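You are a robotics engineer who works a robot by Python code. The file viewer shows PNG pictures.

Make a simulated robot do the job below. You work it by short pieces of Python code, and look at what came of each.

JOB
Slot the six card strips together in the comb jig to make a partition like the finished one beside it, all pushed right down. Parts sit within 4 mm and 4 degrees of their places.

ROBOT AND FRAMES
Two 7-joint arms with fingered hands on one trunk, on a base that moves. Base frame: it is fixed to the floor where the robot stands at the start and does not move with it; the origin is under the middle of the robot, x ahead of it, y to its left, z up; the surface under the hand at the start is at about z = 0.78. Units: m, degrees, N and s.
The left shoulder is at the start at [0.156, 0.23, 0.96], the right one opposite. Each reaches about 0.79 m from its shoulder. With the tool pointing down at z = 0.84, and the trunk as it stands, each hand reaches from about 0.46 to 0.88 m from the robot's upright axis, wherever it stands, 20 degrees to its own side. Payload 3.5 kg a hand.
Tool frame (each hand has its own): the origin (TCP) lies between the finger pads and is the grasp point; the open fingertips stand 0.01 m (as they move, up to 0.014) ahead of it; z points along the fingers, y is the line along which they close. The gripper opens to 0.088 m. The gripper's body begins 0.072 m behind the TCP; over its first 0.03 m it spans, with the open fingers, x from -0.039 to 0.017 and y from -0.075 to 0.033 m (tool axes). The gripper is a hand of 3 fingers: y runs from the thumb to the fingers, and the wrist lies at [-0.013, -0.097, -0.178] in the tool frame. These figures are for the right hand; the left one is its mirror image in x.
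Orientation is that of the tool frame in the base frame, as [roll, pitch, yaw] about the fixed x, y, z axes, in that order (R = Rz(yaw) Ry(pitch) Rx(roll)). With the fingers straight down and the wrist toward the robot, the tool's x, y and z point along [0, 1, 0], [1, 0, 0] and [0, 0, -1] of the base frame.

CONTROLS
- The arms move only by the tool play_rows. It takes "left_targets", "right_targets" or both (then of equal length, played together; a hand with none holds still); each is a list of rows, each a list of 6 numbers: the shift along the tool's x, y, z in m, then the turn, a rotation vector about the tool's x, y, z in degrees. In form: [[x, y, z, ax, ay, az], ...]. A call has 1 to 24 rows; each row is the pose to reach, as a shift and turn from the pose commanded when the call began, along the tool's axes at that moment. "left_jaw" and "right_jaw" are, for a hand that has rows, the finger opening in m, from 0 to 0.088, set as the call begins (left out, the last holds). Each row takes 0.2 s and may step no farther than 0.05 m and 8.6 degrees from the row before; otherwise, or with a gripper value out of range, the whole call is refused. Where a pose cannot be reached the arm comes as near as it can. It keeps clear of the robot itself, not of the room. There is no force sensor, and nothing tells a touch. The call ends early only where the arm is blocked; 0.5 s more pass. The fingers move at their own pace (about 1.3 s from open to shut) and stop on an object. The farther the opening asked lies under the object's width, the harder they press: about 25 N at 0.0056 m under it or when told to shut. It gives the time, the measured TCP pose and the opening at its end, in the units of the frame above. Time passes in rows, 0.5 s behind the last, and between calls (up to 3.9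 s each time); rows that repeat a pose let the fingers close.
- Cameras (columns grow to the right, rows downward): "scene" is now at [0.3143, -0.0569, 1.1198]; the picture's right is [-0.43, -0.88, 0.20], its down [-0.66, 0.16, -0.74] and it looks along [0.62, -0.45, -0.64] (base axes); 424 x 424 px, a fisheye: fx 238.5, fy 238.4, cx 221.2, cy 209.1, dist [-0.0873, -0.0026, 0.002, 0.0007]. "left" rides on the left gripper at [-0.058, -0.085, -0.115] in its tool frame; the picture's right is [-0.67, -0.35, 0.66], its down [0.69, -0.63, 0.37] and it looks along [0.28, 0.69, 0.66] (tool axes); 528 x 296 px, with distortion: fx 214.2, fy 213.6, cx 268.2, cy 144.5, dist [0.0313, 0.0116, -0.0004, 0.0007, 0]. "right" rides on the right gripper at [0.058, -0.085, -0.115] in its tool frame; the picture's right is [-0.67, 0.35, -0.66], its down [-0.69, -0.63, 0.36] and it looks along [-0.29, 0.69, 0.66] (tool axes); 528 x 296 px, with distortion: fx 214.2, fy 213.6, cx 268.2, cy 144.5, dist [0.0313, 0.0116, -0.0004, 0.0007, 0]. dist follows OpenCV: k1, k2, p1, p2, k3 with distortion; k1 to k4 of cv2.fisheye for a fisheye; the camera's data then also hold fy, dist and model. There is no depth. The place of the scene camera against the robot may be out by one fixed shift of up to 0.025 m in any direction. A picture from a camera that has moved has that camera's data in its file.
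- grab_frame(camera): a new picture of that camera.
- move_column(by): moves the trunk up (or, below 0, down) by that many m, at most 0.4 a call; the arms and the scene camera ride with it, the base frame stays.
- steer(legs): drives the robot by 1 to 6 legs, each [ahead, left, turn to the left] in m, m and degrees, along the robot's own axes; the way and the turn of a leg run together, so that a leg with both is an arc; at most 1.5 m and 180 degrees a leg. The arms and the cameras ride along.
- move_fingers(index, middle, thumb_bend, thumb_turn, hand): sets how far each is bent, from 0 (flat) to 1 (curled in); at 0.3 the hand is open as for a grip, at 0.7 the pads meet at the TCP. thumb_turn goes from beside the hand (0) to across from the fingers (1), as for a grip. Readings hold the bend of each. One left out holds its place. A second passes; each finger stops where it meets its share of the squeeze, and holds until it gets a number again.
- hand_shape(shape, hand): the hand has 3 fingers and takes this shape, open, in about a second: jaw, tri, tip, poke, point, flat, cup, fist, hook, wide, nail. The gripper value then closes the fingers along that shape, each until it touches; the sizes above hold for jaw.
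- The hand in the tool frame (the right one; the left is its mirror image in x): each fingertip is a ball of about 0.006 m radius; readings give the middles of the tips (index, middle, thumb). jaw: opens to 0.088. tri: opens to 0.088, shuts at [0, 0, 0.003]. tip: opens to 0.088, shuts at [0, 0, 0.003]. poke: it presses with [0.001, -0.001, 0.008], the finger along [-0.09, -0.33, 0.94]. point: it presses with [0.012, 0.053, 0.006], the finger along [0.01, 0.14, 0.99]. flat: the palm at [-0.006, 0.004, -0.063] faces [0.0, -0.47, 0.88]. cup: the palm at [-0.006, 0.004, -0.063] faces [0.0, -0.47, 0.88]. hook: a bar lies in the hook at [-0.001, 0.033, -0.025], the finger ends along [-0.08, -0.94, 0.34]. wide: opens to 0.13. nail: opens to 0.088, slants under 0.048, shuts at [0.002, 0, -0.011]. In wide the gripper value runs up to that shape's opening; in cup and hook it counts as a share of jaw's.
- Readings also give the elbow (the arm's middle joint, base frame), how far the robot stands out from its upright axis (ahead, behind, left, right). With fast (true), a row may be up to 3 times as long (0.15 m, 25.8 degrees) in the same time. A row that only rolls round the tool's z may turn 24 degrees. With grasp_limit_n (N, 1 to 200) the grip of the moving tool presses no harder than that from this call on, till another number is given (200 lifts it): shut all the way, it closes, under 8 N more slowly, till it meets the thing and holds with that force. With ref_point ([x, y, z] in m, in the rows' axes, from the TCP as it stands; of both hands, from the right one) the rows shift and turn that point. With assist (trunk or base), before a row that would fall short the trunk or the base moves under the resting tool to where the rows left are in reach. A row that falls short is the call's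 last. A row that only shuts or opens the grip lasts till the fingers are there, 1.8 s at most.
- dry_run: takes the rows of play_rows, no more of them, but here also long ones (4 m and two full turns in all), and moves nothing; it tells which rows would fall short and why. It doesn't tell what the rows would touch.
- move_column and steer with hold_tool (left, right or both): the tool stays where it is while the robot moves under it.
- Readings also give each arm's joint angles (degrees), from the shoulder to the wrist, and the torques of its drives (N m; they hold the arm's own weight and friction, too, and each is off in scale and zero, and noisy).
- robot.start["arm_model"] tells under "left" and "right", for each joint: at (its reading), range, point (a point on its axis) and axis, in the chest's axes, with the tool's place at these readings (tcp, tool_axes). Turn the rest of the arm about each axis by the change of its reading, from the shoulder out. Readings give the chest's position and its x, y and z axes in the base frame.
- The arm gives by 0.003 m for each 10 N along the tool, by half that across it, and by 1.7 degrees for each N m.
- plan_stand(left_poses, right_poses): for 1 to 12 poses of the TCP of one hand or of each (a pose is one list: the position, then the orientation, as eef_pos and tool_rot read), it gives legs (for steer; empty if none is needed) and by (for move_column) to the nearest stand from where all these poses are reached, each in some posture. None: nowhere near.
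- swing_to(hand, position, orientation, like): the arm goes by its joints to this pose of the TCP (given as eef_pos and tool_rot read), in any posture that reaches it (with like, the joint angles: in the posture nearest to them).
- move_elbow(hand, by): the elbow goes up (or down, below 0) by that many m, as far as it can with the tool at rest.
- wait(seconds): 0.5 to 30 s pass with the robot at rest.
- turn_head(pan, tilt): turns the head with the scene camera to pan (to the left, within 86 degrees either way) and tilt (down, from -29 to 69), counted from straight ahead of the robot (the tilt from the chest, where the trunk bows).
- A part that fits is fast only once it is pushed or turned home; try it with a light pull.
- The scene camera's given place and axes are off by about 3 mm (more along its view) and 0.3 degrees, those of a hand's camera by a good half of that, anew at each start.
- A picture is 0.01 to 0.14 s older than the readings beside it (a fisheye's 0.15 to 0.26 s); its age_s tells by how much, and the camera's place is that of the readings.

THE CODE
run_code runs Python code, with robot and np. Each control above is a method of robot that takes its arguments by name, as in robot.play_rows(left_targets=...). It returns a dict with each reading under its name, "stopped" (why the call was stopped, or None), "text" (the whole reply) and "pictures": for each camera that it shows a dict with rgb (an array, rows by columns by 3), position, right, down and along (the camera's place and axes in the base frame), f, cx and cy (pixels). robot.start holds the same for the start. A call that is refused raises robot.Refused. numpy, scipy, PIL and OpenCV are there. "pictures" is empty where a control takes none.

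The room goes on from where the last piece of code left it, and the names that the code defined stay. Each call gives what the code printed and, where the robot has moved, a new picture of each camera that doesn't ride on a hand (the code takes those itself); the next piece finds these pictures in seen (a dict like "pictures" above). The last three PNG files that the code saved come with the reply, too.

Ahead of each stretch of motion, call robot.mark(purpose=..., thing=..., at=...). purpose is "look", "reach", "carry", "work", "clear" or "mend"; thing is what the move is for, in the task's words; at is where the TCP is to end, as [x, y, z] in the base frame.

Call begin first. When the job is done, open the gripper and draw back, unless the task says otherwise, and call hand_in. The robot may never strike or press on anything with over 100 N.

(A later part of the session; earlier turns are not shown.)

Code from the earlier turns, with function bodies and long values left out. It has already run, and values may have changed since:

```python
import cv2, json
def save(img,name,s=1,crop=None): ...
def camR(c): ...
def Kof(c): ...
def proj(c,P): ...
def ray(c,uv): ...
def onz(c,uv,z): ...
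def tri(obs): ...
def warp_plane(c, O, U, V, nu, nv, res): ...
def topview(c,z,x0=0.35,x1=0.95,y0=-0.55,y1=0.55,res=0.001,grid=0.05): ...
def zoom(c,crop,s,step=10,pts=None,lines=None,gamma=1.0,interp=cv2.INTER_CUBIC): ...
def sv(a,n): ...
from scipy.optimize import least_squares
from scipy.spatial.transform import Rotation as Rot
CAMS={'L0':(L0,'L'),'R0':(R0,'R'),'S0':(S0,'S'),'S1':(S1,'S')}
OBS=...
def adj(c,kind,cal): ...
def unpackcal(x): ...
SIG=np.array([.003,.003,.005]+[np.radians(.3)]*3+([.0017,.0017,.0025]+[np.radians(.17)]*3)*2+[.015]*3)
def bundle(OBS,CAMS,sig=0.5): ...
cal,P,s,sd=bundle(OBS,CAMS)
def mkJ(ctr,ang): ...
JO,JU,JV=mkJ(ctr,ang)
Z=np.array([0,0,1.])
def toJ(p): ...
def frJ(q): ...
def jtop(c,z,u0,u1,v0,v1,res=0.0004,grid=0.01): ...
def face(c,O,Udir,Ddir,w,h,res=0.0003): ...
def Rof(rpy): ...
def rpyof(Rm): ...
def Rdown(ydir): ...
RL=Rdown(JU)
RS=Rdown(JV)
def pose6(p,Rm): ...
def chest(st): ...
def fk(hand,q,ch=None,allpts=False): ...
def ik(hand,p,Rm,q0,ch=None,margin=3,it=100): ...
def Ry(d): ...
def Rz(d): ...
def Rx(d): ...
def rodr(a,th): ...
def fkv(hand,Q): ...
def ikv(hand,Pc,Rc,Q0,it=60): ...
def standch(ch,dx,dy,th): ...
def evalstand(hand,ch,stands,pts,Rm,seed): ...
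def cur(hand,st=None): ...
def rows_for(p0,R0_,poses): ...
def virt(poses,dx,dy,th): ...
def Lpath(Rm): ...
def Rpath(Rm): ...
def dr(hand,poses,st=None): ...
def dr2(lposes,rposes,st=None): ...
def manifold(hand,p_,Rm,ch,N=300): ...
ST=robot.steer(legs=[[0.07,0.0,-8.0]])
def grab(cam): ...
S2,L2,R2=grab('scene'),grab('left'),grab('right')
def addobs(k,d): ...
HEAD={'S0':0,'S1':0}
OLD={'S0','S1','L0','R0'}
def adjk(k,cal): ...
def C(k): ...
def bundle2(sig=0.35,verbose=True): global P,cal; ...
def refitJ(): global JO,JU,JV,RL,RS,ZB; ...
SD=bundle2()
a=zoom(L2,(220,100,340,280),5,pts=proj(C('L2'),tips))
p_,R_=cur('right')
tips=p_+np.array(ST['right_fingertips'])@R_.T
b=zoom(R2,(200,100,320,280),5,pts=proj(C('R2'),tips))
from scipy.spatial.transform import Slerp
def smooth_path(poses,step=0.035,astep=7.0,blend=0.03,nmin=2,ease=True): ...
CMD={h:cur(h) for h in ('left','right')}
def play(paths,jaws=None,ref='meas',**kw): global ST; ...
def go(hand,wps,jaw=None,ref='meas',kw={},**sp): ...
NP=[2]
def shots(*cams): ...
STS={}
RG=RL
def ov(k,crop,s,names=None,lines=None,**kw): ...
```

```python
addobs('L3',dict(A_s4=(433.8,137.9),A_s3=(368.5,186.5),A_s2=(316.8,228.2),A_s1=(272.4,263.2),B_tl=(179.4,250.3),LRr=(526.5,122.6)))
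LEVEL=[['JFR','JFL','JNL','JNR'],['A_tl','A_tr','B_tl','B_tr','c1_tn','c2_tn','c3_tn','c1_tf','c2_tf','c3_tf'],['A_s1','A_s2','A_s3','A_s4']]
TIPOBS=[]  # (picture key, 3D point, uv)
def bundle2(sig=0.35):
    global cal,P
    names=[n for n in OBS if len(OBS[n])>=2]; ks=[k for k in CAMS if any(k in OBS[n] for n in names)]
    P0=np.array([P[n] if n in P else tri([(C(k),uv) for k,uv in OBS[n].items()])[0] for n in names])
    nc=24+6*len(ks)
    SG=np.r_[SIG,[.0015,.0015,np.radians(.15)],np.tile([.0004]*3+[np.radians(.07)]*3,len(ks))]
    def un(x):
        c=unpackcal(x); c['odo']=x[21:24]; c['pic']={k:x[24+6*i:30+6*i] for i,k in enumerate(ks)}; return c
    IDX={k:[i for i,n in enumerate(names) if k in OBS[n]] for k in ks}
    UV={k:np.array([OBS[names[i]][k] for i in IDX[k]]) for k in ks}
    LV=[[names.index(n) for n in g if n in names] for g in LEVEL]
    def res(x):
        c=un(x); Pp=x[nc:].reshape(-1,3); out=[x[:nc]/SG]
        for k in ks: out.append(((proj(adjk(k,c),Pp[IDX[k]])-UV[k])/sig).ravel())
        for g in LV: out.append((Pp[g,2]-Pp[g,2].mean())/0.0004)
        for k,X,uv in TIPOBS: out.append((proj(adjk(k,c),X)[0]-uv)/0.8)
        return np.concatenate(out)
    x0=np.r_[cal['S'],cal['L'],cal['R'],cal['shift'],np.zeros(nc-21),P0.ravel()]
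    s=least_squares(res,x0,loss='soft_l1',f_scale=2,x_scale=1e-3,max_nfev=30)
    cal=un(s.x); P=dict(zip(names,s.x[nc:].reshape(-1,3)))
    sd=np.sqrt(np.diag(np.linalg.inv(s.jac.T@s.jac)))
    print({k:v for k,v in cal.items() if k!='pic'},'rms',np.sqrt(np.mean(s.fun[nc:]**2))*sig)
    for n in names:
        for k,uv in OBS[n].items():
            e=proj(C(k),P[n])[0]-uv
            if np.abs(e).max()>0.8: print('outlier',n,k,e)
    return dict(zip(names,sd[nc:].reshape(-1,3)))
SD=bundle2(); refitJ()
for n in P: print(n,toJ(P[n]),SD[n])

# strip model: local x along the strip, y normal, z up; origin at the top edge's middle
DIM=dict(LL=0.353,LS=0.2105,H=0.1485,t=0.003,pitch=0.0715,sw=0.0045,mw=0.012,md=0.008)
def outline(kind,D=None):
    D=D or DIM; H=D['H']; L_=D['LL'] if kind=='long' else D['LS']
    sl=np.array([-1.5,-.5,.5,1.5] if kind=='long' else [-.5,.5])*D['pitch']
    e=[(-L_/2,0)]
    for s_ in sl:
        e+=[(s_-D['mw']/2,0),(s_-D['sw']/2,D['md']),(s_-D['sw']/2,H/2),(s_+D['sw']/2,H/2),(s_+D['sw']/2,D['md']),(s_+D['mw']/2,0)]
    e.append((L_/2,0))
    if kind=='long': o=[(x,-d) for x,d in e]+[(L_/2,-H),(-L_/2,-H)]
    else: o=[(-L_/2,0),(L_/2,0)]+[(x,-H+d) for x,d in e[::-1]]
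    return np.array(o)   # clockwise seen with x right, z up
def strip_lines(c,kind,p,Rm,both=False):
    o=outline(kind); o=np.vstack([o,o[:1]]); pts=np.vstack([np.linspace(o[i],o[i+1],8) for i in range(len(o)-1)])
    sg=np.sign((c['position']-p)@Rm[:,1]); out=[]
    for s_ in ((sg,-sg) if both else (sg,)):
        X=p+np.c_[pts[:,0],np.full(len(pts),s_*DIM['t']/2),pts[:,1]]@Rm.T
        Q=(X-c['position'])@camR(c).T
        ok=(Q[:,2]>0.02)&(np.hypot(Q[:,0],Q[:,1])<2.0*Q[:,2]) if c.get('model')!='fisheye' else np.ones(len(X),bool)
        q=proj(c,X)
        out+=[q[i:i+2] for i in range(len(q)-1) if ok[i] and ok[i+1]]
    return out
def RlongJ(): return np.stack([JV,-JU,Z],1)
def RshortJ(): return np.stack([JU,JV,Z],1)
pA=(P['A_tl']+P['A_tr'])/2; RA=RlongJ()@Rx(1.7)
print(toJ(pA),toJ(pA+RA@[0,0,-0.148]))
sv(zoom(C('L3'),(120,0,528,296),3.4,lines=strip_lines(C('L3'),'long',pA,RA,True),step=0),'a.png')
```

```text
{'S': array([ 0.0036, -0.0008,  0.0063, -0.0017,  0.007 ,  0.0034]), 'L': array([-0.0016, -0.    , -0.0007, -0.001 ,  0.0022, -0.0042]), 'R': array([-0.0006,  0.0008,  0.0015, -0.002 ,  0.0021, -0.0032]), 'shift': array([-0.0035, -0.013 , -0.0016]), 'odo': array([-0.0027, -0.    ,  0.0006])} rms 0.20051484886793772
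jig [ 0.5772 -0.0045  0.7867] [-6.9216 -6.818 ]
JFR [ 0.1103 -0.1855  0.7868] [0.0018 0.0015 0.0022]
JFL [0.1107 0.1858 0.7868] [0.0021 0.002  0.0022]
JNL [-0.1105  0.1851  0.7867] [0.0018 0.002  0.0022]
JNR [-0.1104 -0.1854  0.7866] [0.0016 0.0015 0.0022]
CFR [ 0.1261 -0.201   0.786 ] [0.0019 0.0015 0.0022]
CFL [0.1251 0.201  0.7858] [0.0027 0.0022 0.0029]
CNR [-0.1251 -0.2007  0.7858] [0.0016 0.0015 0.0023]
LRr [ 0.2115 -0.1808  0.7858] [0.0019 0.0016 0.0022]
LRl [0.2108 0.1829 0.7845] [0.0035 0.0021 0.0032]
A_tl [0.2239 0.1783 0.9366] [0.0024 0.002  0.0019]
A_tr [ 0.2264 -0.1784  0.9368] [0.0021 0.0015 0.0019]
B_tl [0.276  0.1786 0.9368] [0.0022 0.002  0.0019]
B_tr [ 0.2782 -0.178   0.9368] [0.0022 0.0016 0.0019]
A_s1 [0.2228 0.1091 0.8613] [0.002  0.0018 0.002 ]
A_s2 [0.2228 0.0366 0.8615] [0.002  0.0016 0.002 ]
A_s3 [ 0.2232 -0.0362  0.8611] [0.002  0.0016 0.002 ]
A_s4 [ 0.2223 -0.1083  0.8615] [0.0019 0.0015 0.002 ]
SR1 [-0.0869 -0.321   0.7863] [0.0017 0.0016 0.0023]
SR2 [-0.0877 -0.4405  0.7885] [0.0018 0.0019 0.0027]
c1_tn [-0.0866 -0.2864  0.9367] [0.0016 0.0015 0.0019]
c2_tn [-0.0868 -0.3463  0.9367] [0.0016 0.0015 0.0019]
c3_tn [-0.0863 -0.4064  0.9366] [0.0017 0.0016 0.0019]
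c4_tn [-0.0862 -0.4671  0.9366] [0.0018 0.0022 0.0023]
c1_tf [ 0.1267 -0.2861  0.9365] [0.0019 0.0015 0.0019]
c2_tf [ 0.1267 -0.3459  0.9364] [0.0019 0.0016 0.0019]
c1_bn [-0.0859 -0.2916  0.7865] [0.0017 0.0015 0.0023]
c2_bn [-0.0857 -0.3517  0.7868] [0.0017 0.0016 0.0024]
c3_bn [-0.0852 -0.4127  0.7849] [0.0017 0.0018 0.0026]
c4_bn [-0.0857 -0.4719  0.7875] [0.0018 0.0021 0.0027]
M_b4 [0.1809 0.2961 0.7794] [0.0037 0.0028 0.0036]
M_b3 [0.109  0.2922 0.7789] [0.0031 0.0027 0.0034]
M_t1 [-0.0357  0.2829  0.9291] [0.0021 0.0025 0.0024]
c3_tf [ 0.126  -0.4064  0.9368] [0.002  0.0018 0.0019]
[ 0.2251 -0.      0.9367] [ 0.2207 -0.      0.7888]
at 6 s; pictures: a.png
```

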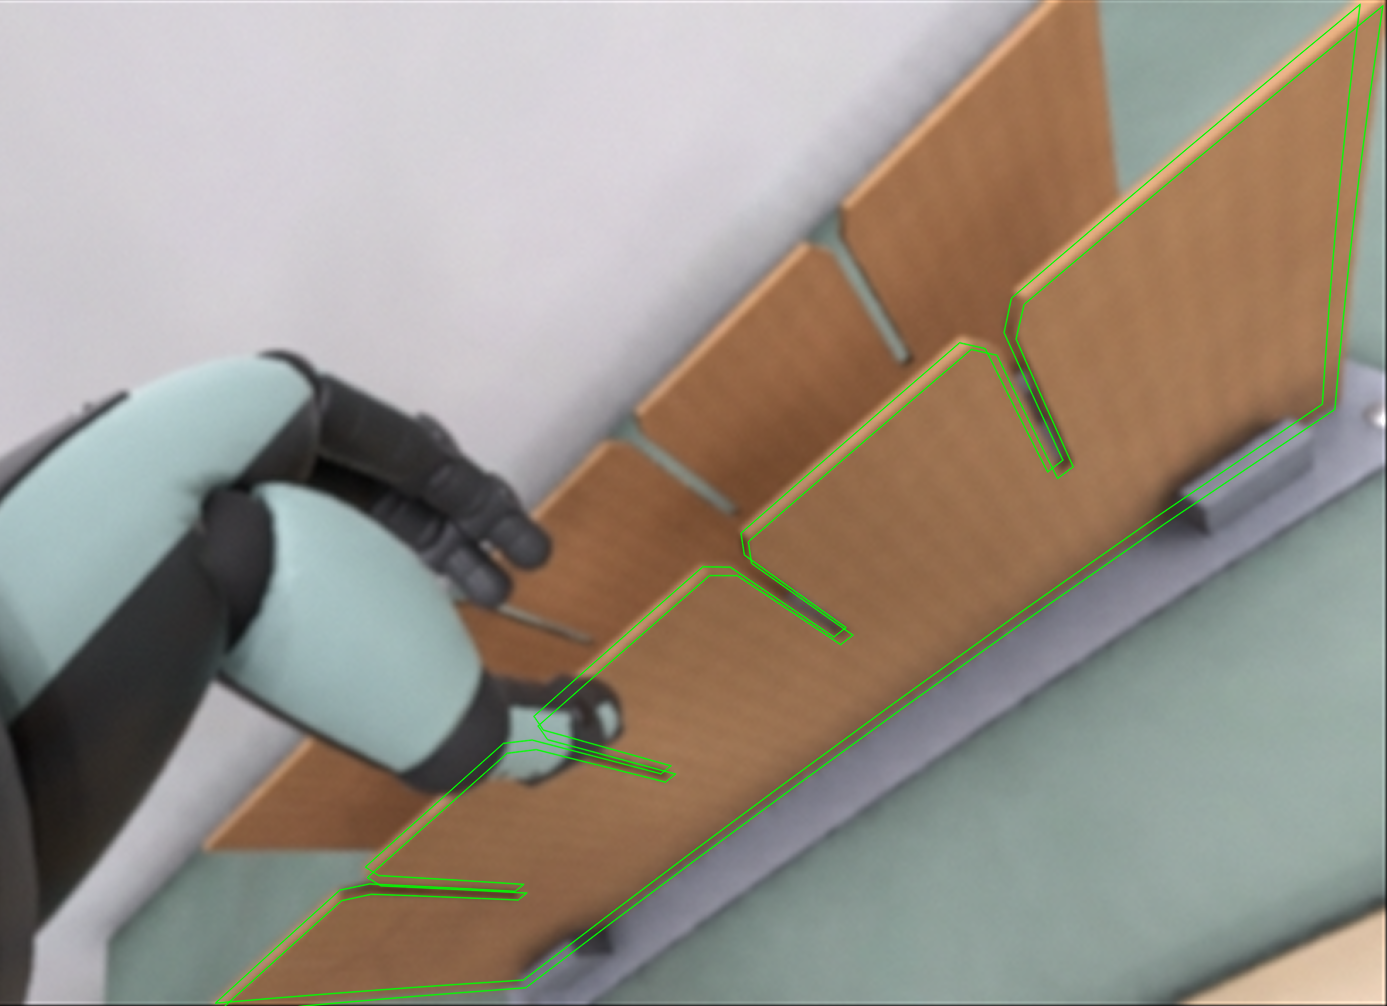

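```python
DIM.update(LL=0.357,LS=0.213,H=0.150,pitch=0.0725)
ZT=0.9367; RG=RL
robot.mark(purpose='reach',thing='first long card strip',at=[float(x) for x in frJ([0.2245,0,0.914])])
go('left',[(frJ([0.2245,0,0.914]),RG)],step=0.025)
play({'left':[CMD['left']]*2},{'left':0.0},ref='cmd')
print(ST['left_fingertips'],ST['left_bend'])
ks=shots('scene','left')
sv(zoom(C(ks[1]),(120,0,528,296),3.4),'a.png'); sv(zoom(C(ks[0]),(110,10,330,200),6),'b.png')
```

```text
left J [ 0.2242 -0.0007  0.9147] err mm [-0.3 -0.7  0.7] deg [-0.2   0.6   0.09] w 0.0289 q [118.8, 43.4, -61.9, 70.8, 96.8, -103.5, 85.4]
t 7.2 stopped None chest [0.1663, -0.0198, 0.9459]
left J [ 0.2243 -0.0008  0.9148] err mm [-0.2 -0.8  0.8] deg [-0.2   0.5   0.09] w 0.0 q [118.8, 43.4, -61.9, 70.8, 96.8, -103.4, 85.3]
t 9.2 stopped None chest [0.1664, -0.0198, 0.9458]
[[-0.0045, 0.0022, 0.0029], [0.0111, 0.0015, 0.0035], [0.0005, -0.0079, 0.0014]] [0.71, 0.71, 0.68, 1.0]
['S4', 'L4']
at 9 s; pictures: scene, a.png, b.png
```

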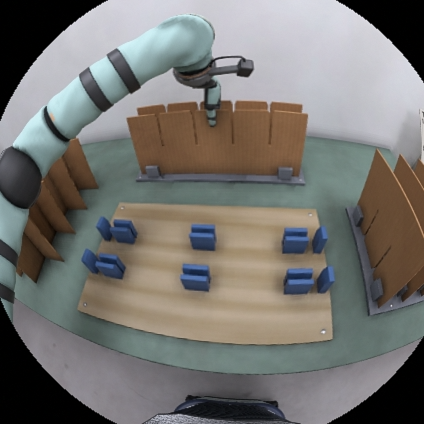

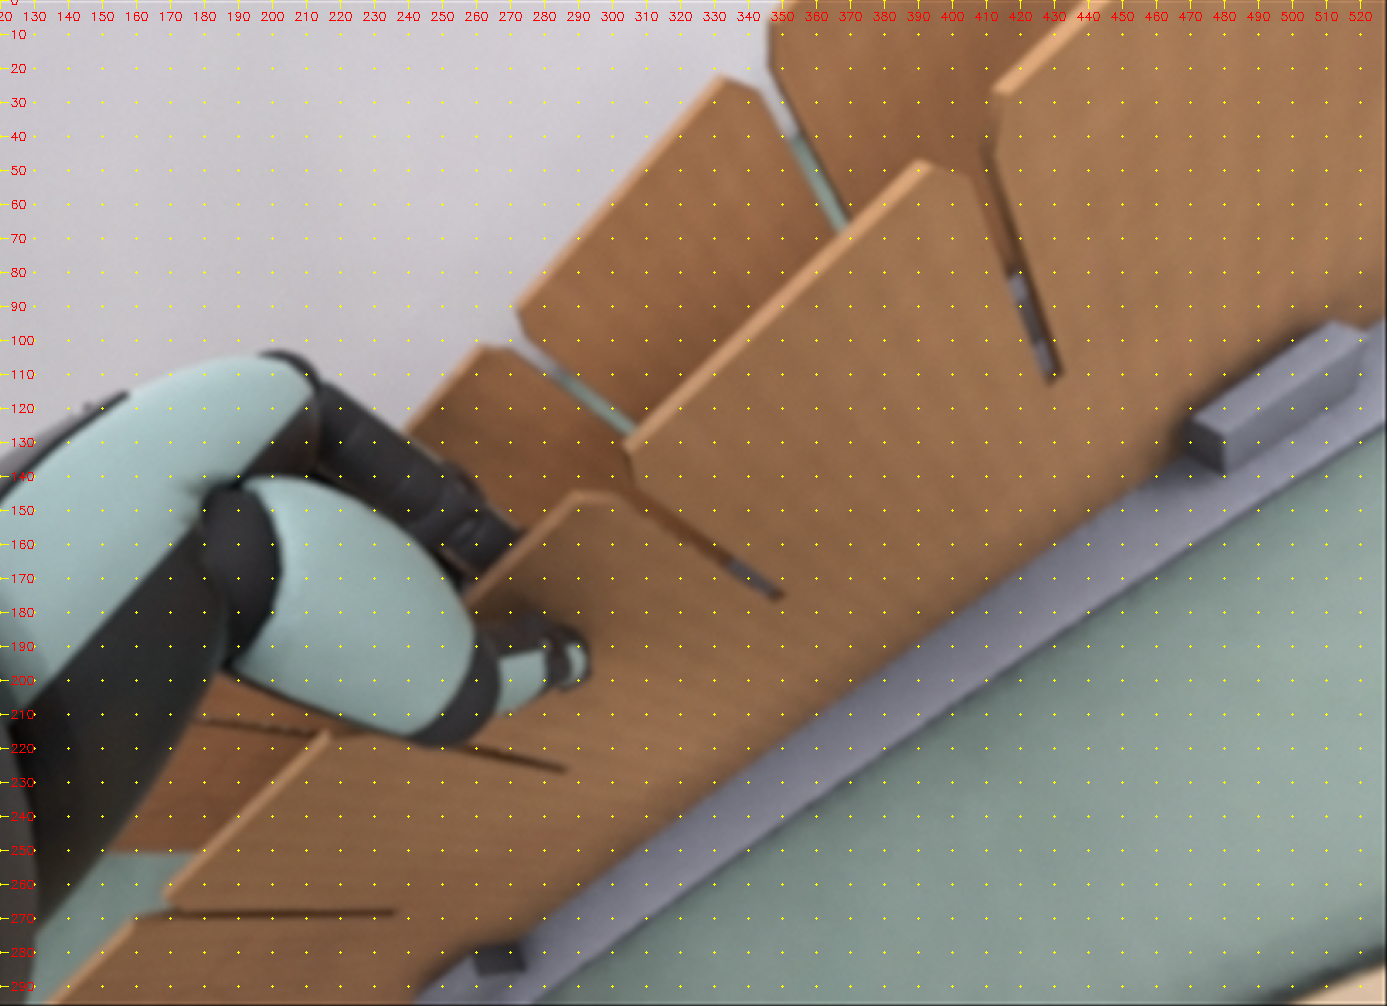

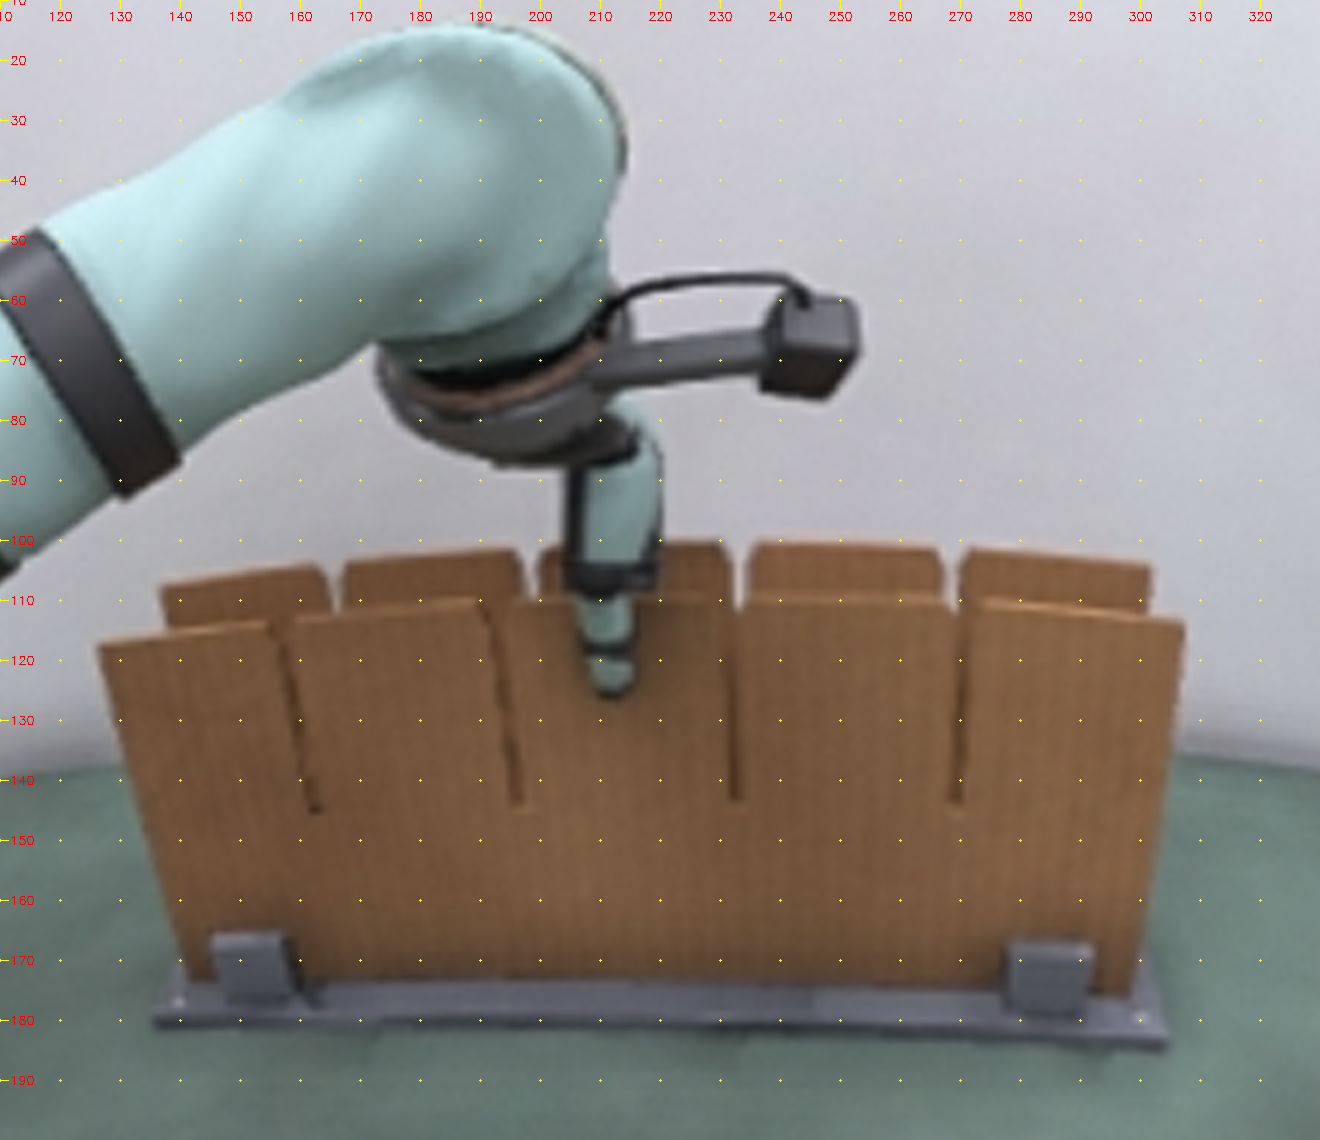

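```python
robot.mark(purpose='carry',thing='first long card strip',at=[float(x) for x in frJ([-0.036,0,0.914])])
go('left',[(frJ([0.2245,0,0.982]),RG),(frJ([0.15,0,0.985]),RG)],step=0.028,blend=0.025)
print(ST['left_fingertips'],ST['left_bend'])
ks=shots('scene','left')
sv(zoom(C(ks[1]),(120,0,528,296),3.4),'a.png'); sv(zoom(C(ks[0]),(70,10,360,260),4.6),'b.png')
```

```text
left J [0.1487 0.0011 0.9858] err mm [-1.3  1.1  0.8] deg [-0.   -0.3  -0.01] w 0.0 q [127.1, 51.2, -62.5, 86.1, 111.9, -116.4, 100.6]
t 11.0 stopped None chest [0.1662, -0.0197, 0.9459]
[[-0.0045, 0.0022, 0.0029], [0.0111, 0.0015, 0.0035], [0.0005, -0.0079, 0.0014]] [0.71, 0.71, 0.68, 1.0]
['S5', 'L5']
at 11 s; pictures: scene, a.png, b.png
```

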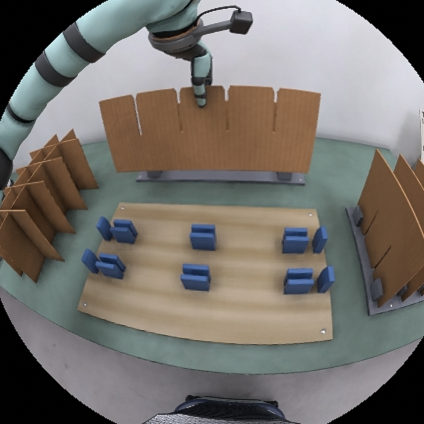

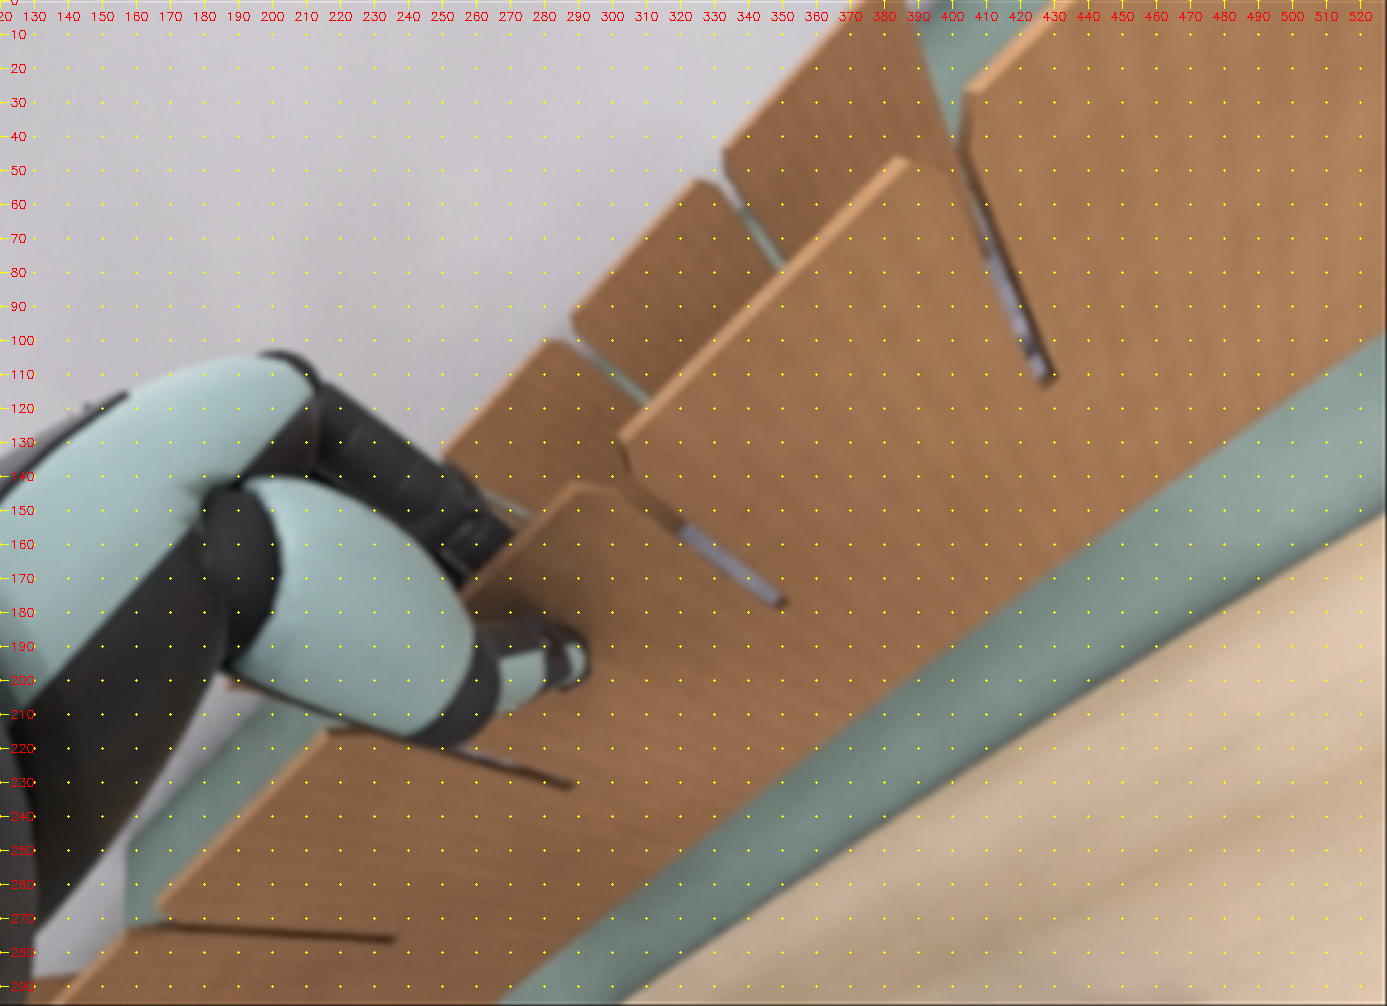

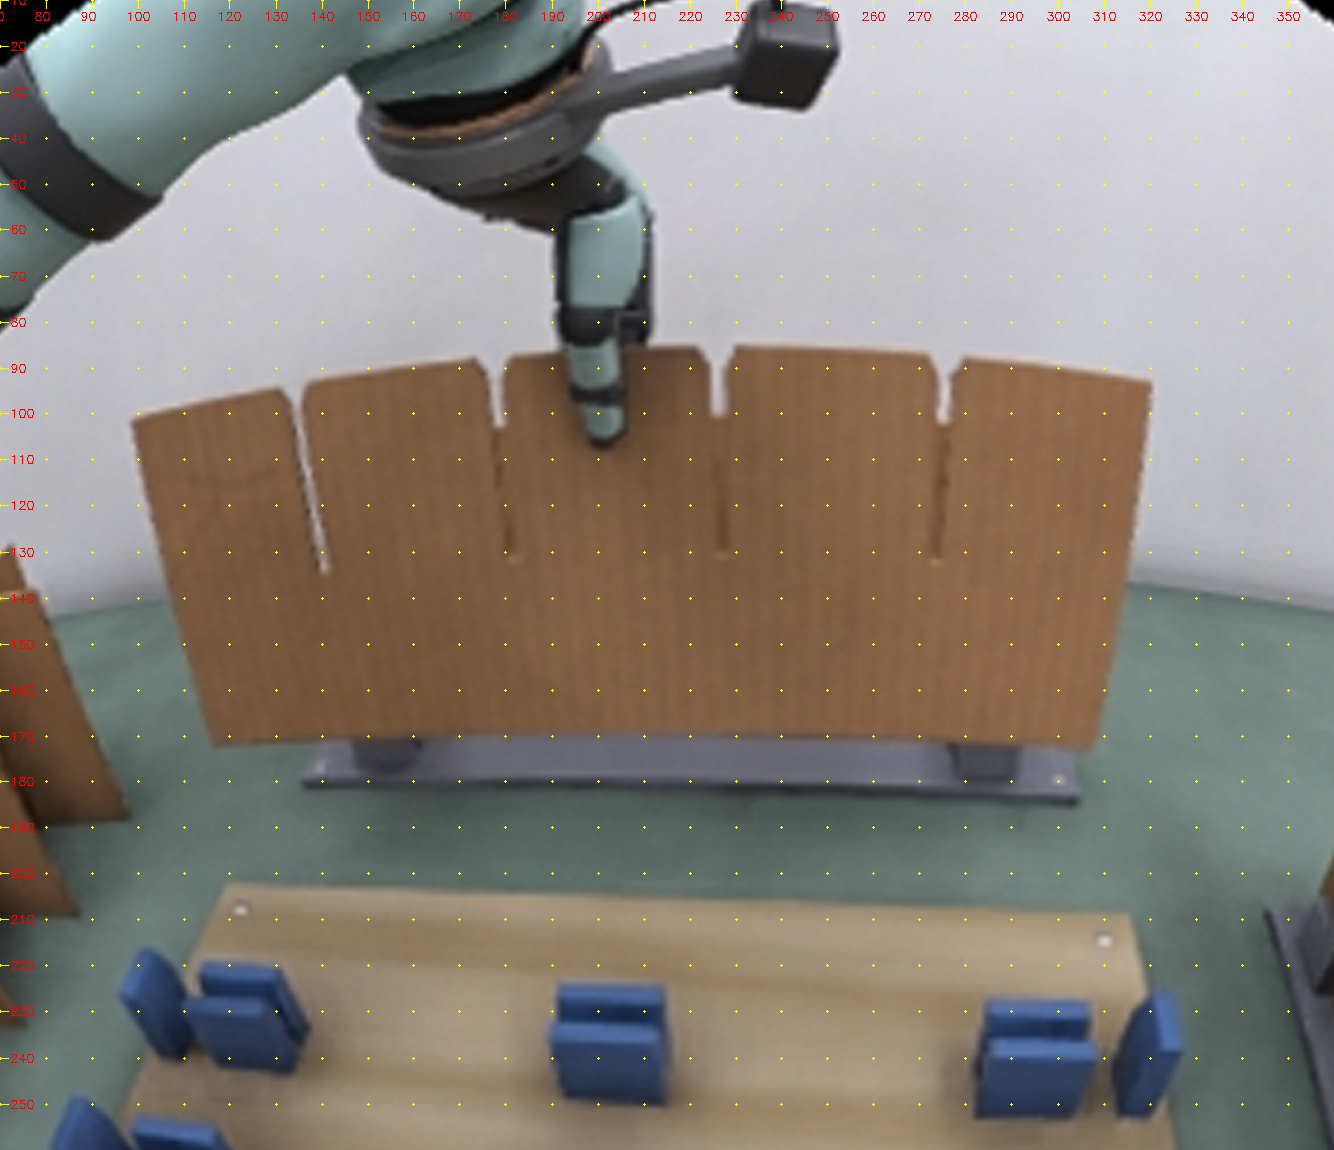

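```python
from scipy.ndimage import map_coordinates, gaussian_filter1d
def edge_samples(c,kind,p,Rm,ds=0.005,which=None):
    o=outline(kind); n=len(o); t=DIM['t']; cl=Rm.T@(c['position']-p); sg=np.sign(cl[1]); X=[];Dn=[];Tn=[];tag=[]
    for i in range(n):
        a,b=o[i],o[(i+1)%n]; L_=np.linalg.norm(b-a)
        if L_<0.012: continue
        d=(b-a)/L_; nr=np.array([-d[1],d[0]])
        mid=(a+b)/2
        tg='top' if (abs(d[1])<1e-6 and mid[1]>-0.01) else 'bot' if abs(d[1])<1e-6 else 'end' if L_>0.1 else 'slot'
        if which and tg not in which: continue
        for s_ in np.arange(0.004,L_-0.003,ds):
            q=a+d*s_
            vis=(cl[[0,2]]-q)@nr>0
            X.append([q[0],(-sg if vis else sg)*t/2,q[1]]); Dn.append([nr[0],0,nr[1]]); Tn.append([d[0],0,d[1]]); tag.append(tg)
    return np.array(X),np.array(Dn),np.array(Tn),np.array(tag)
def brown(rgb):
    s_=rgb.sum(-1)+1e-6; return ((rgb[...,0]-rgb[...,1])/s_>0.075)&((rgb[...,0]-rgb[...,2])/s_>0.14)&(s_>110)
def find_edges(c,X,Dn,Tn,tag,p,Rm,W,mask=None):
    Xw=p+X@Rm.T; Q=(Xw-c['position'])@camR(c).T
    q=proj(c,Xw); tq=proj(c,Xw+1e-4*Tn@Rm.T)-q; nq=proj(c,Xw+1e-4*Dn@Rm.T)-q
    tq/=np.linalg.norm(tq,axis=1)[:,None]; nn=np.c_[-tq[:,1],tq[:,0]]; nn*=np.sign((nn*nq).sum(1))[:,None]
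    h,w=c['rgb'].shape[:2]
    ok=(Q[:,2]>0.02)&(q[:,0]>4)&(q[:,0]<w-5)&(q[:,1]>4)&(q[:,1]<h-5)
    if c.get('model')=='fisheye': ok&=np.hypot(q[:,0]-c['cx'],q[:,1]-c['cy'])<228
    ss=np.arange(-W-3,W+3.01,0.25); img=c['rgb'].astype(float); out=[]
    for i in np.where(ok)[0]:
        if mask is not None and not mask(q[i],X[i],tag[i]): continue
        prof=0
        for o_ in (-1,0,1):
            xy=q[i]+ss[:,None]*nn[i]+o_*tq[i]
            prof=prof+np.stack([map_coordinates(img[...,k],[xy[:,1],xy[:,0]],order=1,mode='nearest') for k in range(3)],1)/3
        gv=gaussian_filter1d(prof,2.0,axis=0,order=1)*4; g=np.linalg.norm(gv,axis=1); br=brown(prof); best=None
        for j in range(12,len(ss)-12):
            if g[j]>=g[j-1] and g[j]>g[j+1] and g[j]>7 and br[j-8] and br[j-12]:
                if not br[j+8] and not br[j+12] and prof[j+12].sum()>130: sc=g[j]+20
                elif tag[i]=='top' and br[j+8] and gv[j].sum()<0 and prof[j+12].sum()<0.88*prof[j-5].sum() and prof[j+12].sum()>130: sc=g[j]*0.5
                else: continue
                sc-=abs(ss[j])*2
                if best is None or sc>best[0]:
                    dj=0.5*(g[j-1]-g[j+1])/(g[j-1]-2*g[j]+g[j+1]); best=(sc,ss[j]+0.25*dj)
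        if best: out.append((i,q[i]+best[1]*nn[i],nn[i]))
    return out
def fit_strip(ks,kind,p,Rm,Ws=(10,5,2.5,2),which=('top','bot','end'),prior=(0.02,10),masks={},verbose=True,bias=True):
    p0,R0_=p.copy(),Rm.copy(); b=0
    for W in Ws:
        data=[]
        for k in ks:
            c=C(k); X,Dn,Tn,tag=edge_samples(c,kind,p,Rm,which=which); f=find_edges(c,X,Dn,Tn,tag,p,Rm,W,masks.get(k))
            if f: data.append((k,c,X[[a[0] for a in f]],np.array([a[1] for a in f]),np.array([a[2] for a in f]),tag[[a[0] for a in f]]))
        def res(x):
            pp=p+x[:3]; RR=Rot.from_rotvec(x[3:6]).as_matrix()@Rm
            r_=[(((proj(c,pp+X@RR.T)-q)*n_).sum(1)+x[6])/0.4 for k,c,X,q,n_,tg in data]
            return np.concatenate(r_+[(pp-p0)/prior[0],Rot.from_matrix(RR@R0_.T).as_rotvec()/np.radians(prior[1]),[x[6]/(0.03 if bias else 1e-4)]])
        s=least_squares(res,np.zeros(7),loss='cauchy',f_scale=max(1,W/2),x_scale=[1e-3]*3+[1e-2]*3+[1])
        p=p+s.x[:3]; Rm=Rot.from_rotvec(s.x[3:6]).as_matrix()@Rm
    global LASTFIT; LASTFIT={d[0]:d[3] for d in data}
    if verbose:
        i=0
        for d in data:
            r_=s.fun[i:i+len(d[2])]*0.4; i+=len(r_)
            print(d[0],{tg:(int((d[5]==tg).sum()),round(float(np.median(r_[d[5]==tg])),2)) for tg in map(str,set(d[5]))},'mad',round(float(np.median(np.abs(r_))),2),end=' | ')
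        print('bias',round(s.x[6],2))
    return p,Rm
def describe(kind,p,Rm):
    L_=DIM['LL'] if kind=='long' else DIM['LS']; H=DIM['H']; B=RlongJ() if kind=='long' else RshortJ()
    print('  top mid',np.round(toJ(p)*1000,1),'bot mid',np.round(toJ(p+Rm@[0,0,-H])*1000,1),'rot(u,v,z) deg',np.round(np.degrees(Rot.from_matrix(Rm@B.T).as_rotvec())@np.array([JU,JV,Z]).T,2))
    print('  bot ends',np.round(toJ(p+Rm@[-L_/2,0,-H])*1000,1),np.round(toJ(p+Rm@[L_/2,0,-H])*1000,1))
def show(k,kind,p,Rm,crop,s,**kw):
    a=zoom(C(k),crop,s,lines=strip_lines(C(k),kind,p,Rm),step=0,**kw)
    for q in LASTFIT.get(k,[]): cv2.circle(a,(int((q[0]-crop[0])*s),int((q[1]-crop[1])*s)),2,(255,0,255),-1)
    return a
def inhand(hand,p,Rm,st=None):
    tp,tR=cur(hand,st); return tR.T@(p-tp),tR.T@Rm
def fromhand(hand,g,st=None):
    tp,tR=cur(hand,st); return tp+tR@g[0],tR@g[1]
print('A in rack'); pa,Ra=fit_strip(['S3','L3'],'long',pA,RA); describe('long',pa,Ra)
print('A gripped'); pa4,Ra4=fit_strip(['S4','L4'],'long',pa,Ra); describe('long',pa4,Ra4)
g=inhand('left',pa4,Ra4,STS['L4']); p5,R5=fromhand('left',g)
p5,R5=fit_strip(['S5','L5'],'long',p5,R5,Ws=(14,8,4,2.5,2)); describe('long',p5,R5)
sv(show('L5','long',p5,R5,(120,0,528,296),3.4),'a.png'); sv(show('S5','long',p5,R5,(70,50,360,220),4.6),'b.png')
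for k in ('S5','L5'):
    describe('long',*fit_strip([k],'long',p5,R5,Ws=(3,2,2),prior=(0.005,3)))
```

```text
A in rack
S3 {'bot': (50, -0.16), 'end': (58, 0.15), 'top': (53, -0.24)} mad 0.2 | L3 {'bot': (52, -0.01), 'end': (27, 0.02), 'top': (49, 0.02)} mad 0.07 | bias 0.01
  top mid [226.    0.4 936.8] bot mid [221.4  -0.  786.9] rot(u,v,z) deg [-0.18  1.77 -0.08]
  bot ends [ 221.1 -178.5  787.5] [221.6 178.5 786.4]
A gripped
S4 {'bot': (50, -0.07), 'end': (57, 0.08), 'top': (48, -0.14)} mad 0.14 | L4 {'bot': (52, 0.0), 'top': (34, 0.01)} mad 0.09 | bias 0.17
  top mid [225.5   0.8 937. ] bot mid [222.    0.5 787.1] rot(u,v,z) deg [-0.1   1.34 -0.16]
  bot ends [ 221.5 -177.9  787.4] [222.5 179.  786.8]
S5 {'bot': (69, -0.17), 'end': (58, 0.24), 'top': (52, -0.16)} mad 0.21 | L5 {'bot': (61, -0.02), 'top': (32, 0.05)} mad 0.07 | bias -0.74
  top mid [ 150.7    0.4 1008.5] bot mid [138.9   3.4 859. ] rot(u,v,z) deg [1.25 4.49 2.25]
  bot ends [ 145.7 -174.9  854.9] [132.  181.7 863.2]
S5 {'bot': (70, -0.0), 'end': (58, 0.01), 'top': (51, -0.0)} mad 0.11 | bias -0.0
  top mid [ 153.8    0.7 1006.6] bot mid [143.2   3.8 857. ] rot(u,v,z) deg [1.24 4.02 2.32]
  bot ends [ 150.3 -174.6  852.9] [136.1 182.1 861.1]
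L5 {'bot': (61, -0.0), 'top': (32, -0.02)} mad 0.05 | bias 0.0
  top mid [ 150.5    0.4 1008. ] bot mid [139.7   3.3 858.4] rot(u,v,z) deg [1.19 4.07 2.21]
  bot ends [ 146.5 -175.1  854.5] [133.  181.6 862.3]
at 11 s; pictures: a.png, b.png
```

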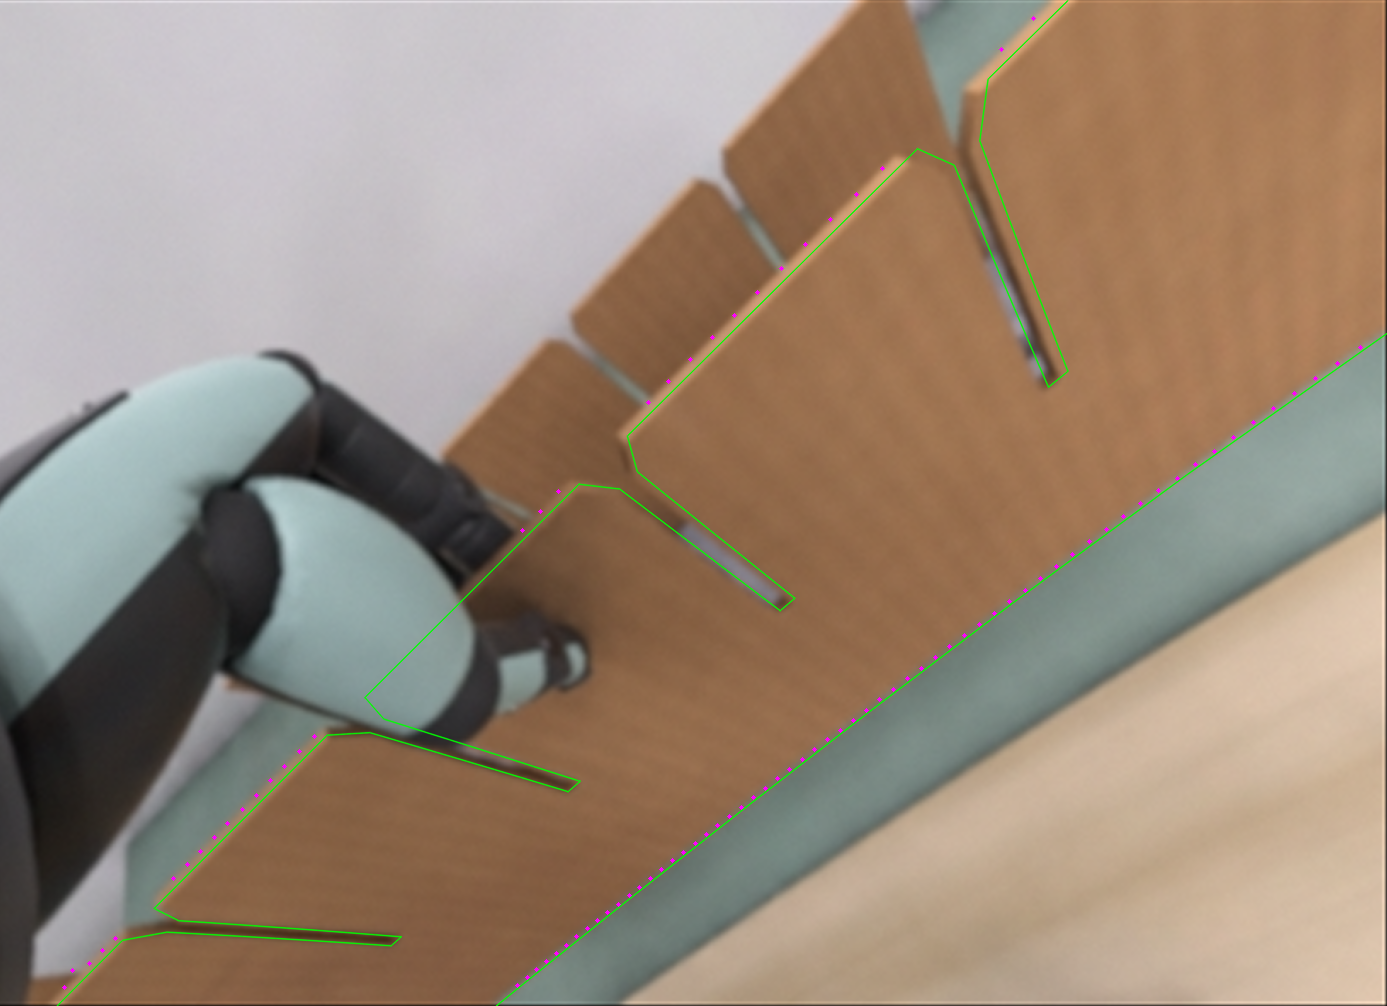

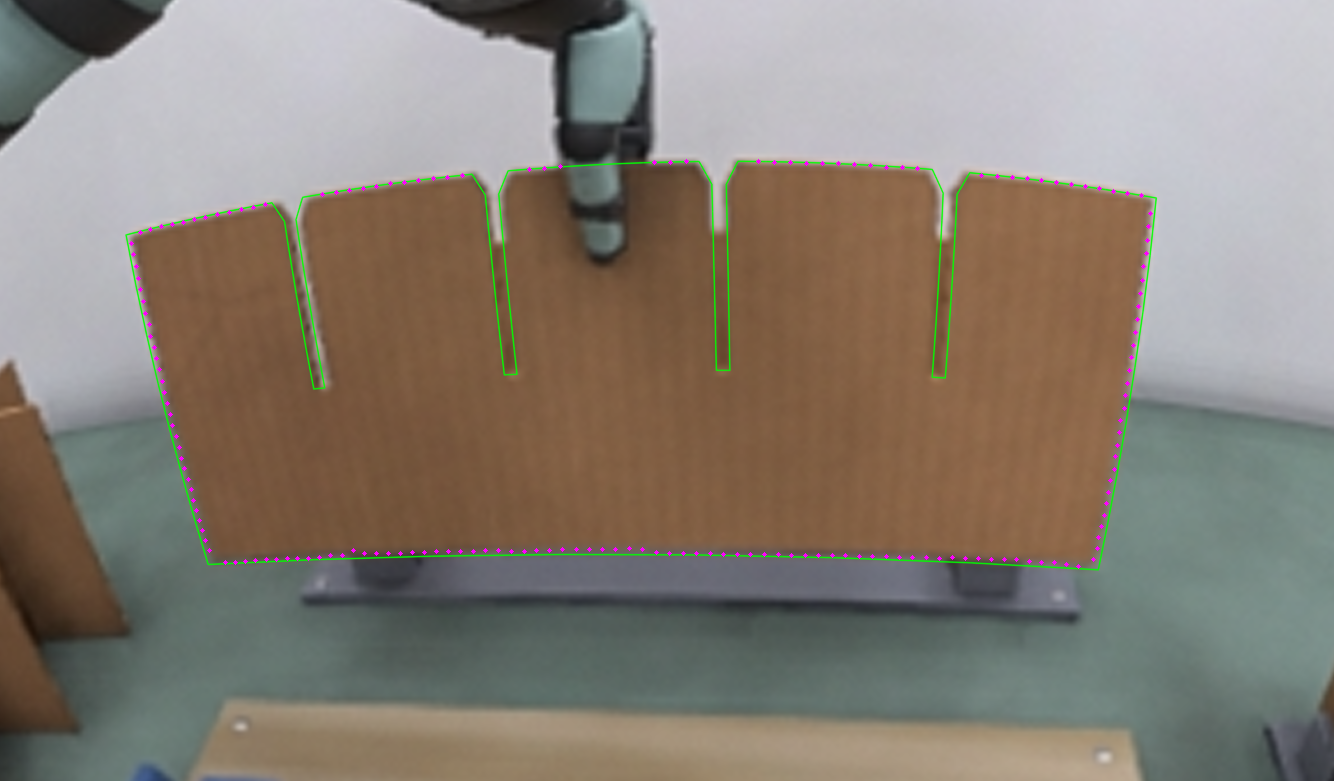

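```python
pl,Rl=fit_strip(['L5'],'long',p5,R5,Ws=(3,2,2),prior=(0.005,3))
pl=pl+JV*0.0002
gA=inhand('left',pl,Rl); print(gA[0])
def handpose(g,p,Rm):
    tR=Rm@g[1].T; return p-tR@g[0],tR
UG=DIM['pitch']/2
tgt=handpose(gA,frJ([-UG,0,0.836+0.15]),RlongJ())
mid=handpose(gA,frJ([0.04,0,0.852+0.15]),RlongJ())
fin=handpose(gA,frJ([-UG,0,ZT]),RlongJ())
d=dr('left',[mid,tgt,fin]); print(d)
if d=='OK':
    go('left',[mid,tgt],step=0.033,blend=0.04)
    ks=shots('scene','left')
    p6,R6=fromhand('left',gA); describe('long',p6,R6)
    for k in ks: describe('long',*fit_strip([k],'long',p6,R6,Ws=(6,3,2,2),prior=(0.005,3)))
    sv(zoom(C(ks[1]),(120,0,528,296),3.4,step=0,lines=strip_lines(C(ks[1]),'long',p6,R6)),'a.png'); sv(zoom(C(ks[0]),(20,80,400,350),3.6,step=0,lines=strip_lines(C(ks[0]),'long',p6,R6)),'b.png')
```

```text
L5 {'bot': (61, -0.0), 'top': (32, -0.02)} mad 0.05 | bias 0.0
[-0.0005  0.0018 -0.0222]
OK
left J [-0.0358 -0.0006  0.9639] err mm [ 0.6 -0.8  0.2] deg [-0.09  0.1   0.35] w 0.0 q [140.2, 64.7, -68.3, 129.7, 127.8, -118.2, 135.7]
t 12.9 stopped None chest [0.1671, -0.0193, 0.9464]
['S6', 'L6']
  top mid [-35.6  -0.7 986.2] bot mid [-35.9  -1.  836.2] rot(u,v,z) deg [-0.09  0.1   0.35]
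  bot ends [ -34.8 -179.5  836.5] [-37.  177.5 835.9]
S6 {'bot': (43, 0.05), 'end': (32, 0.01), 'top': (41, 0.04)} mad 0.21 | bias 0.0
  top mid [-34.9  -4.5 983.6] bot mid [-36.9  -2.6 833.6] rot(u,v,z) deg [0.71 0.74 0.51]
  bot ends [ -35.3 -181.1  831.4] [-38.4 175.9 835.9]
L6 {'bot': (53, 0.04), 'top': (32, 0.01)} mad 0.08 | bias 0.0
  top mid [-35.7  -0.7 986.7] bot mid [-38.2  -1.5 836.7] rot(u,v,z) deg [-0.31  0.93  0.06]
  bot ends [ -38.  -180.   837.7] [-38.3 177.  835.7]
at 13 s; pictures: scene, a.png, b.png
```

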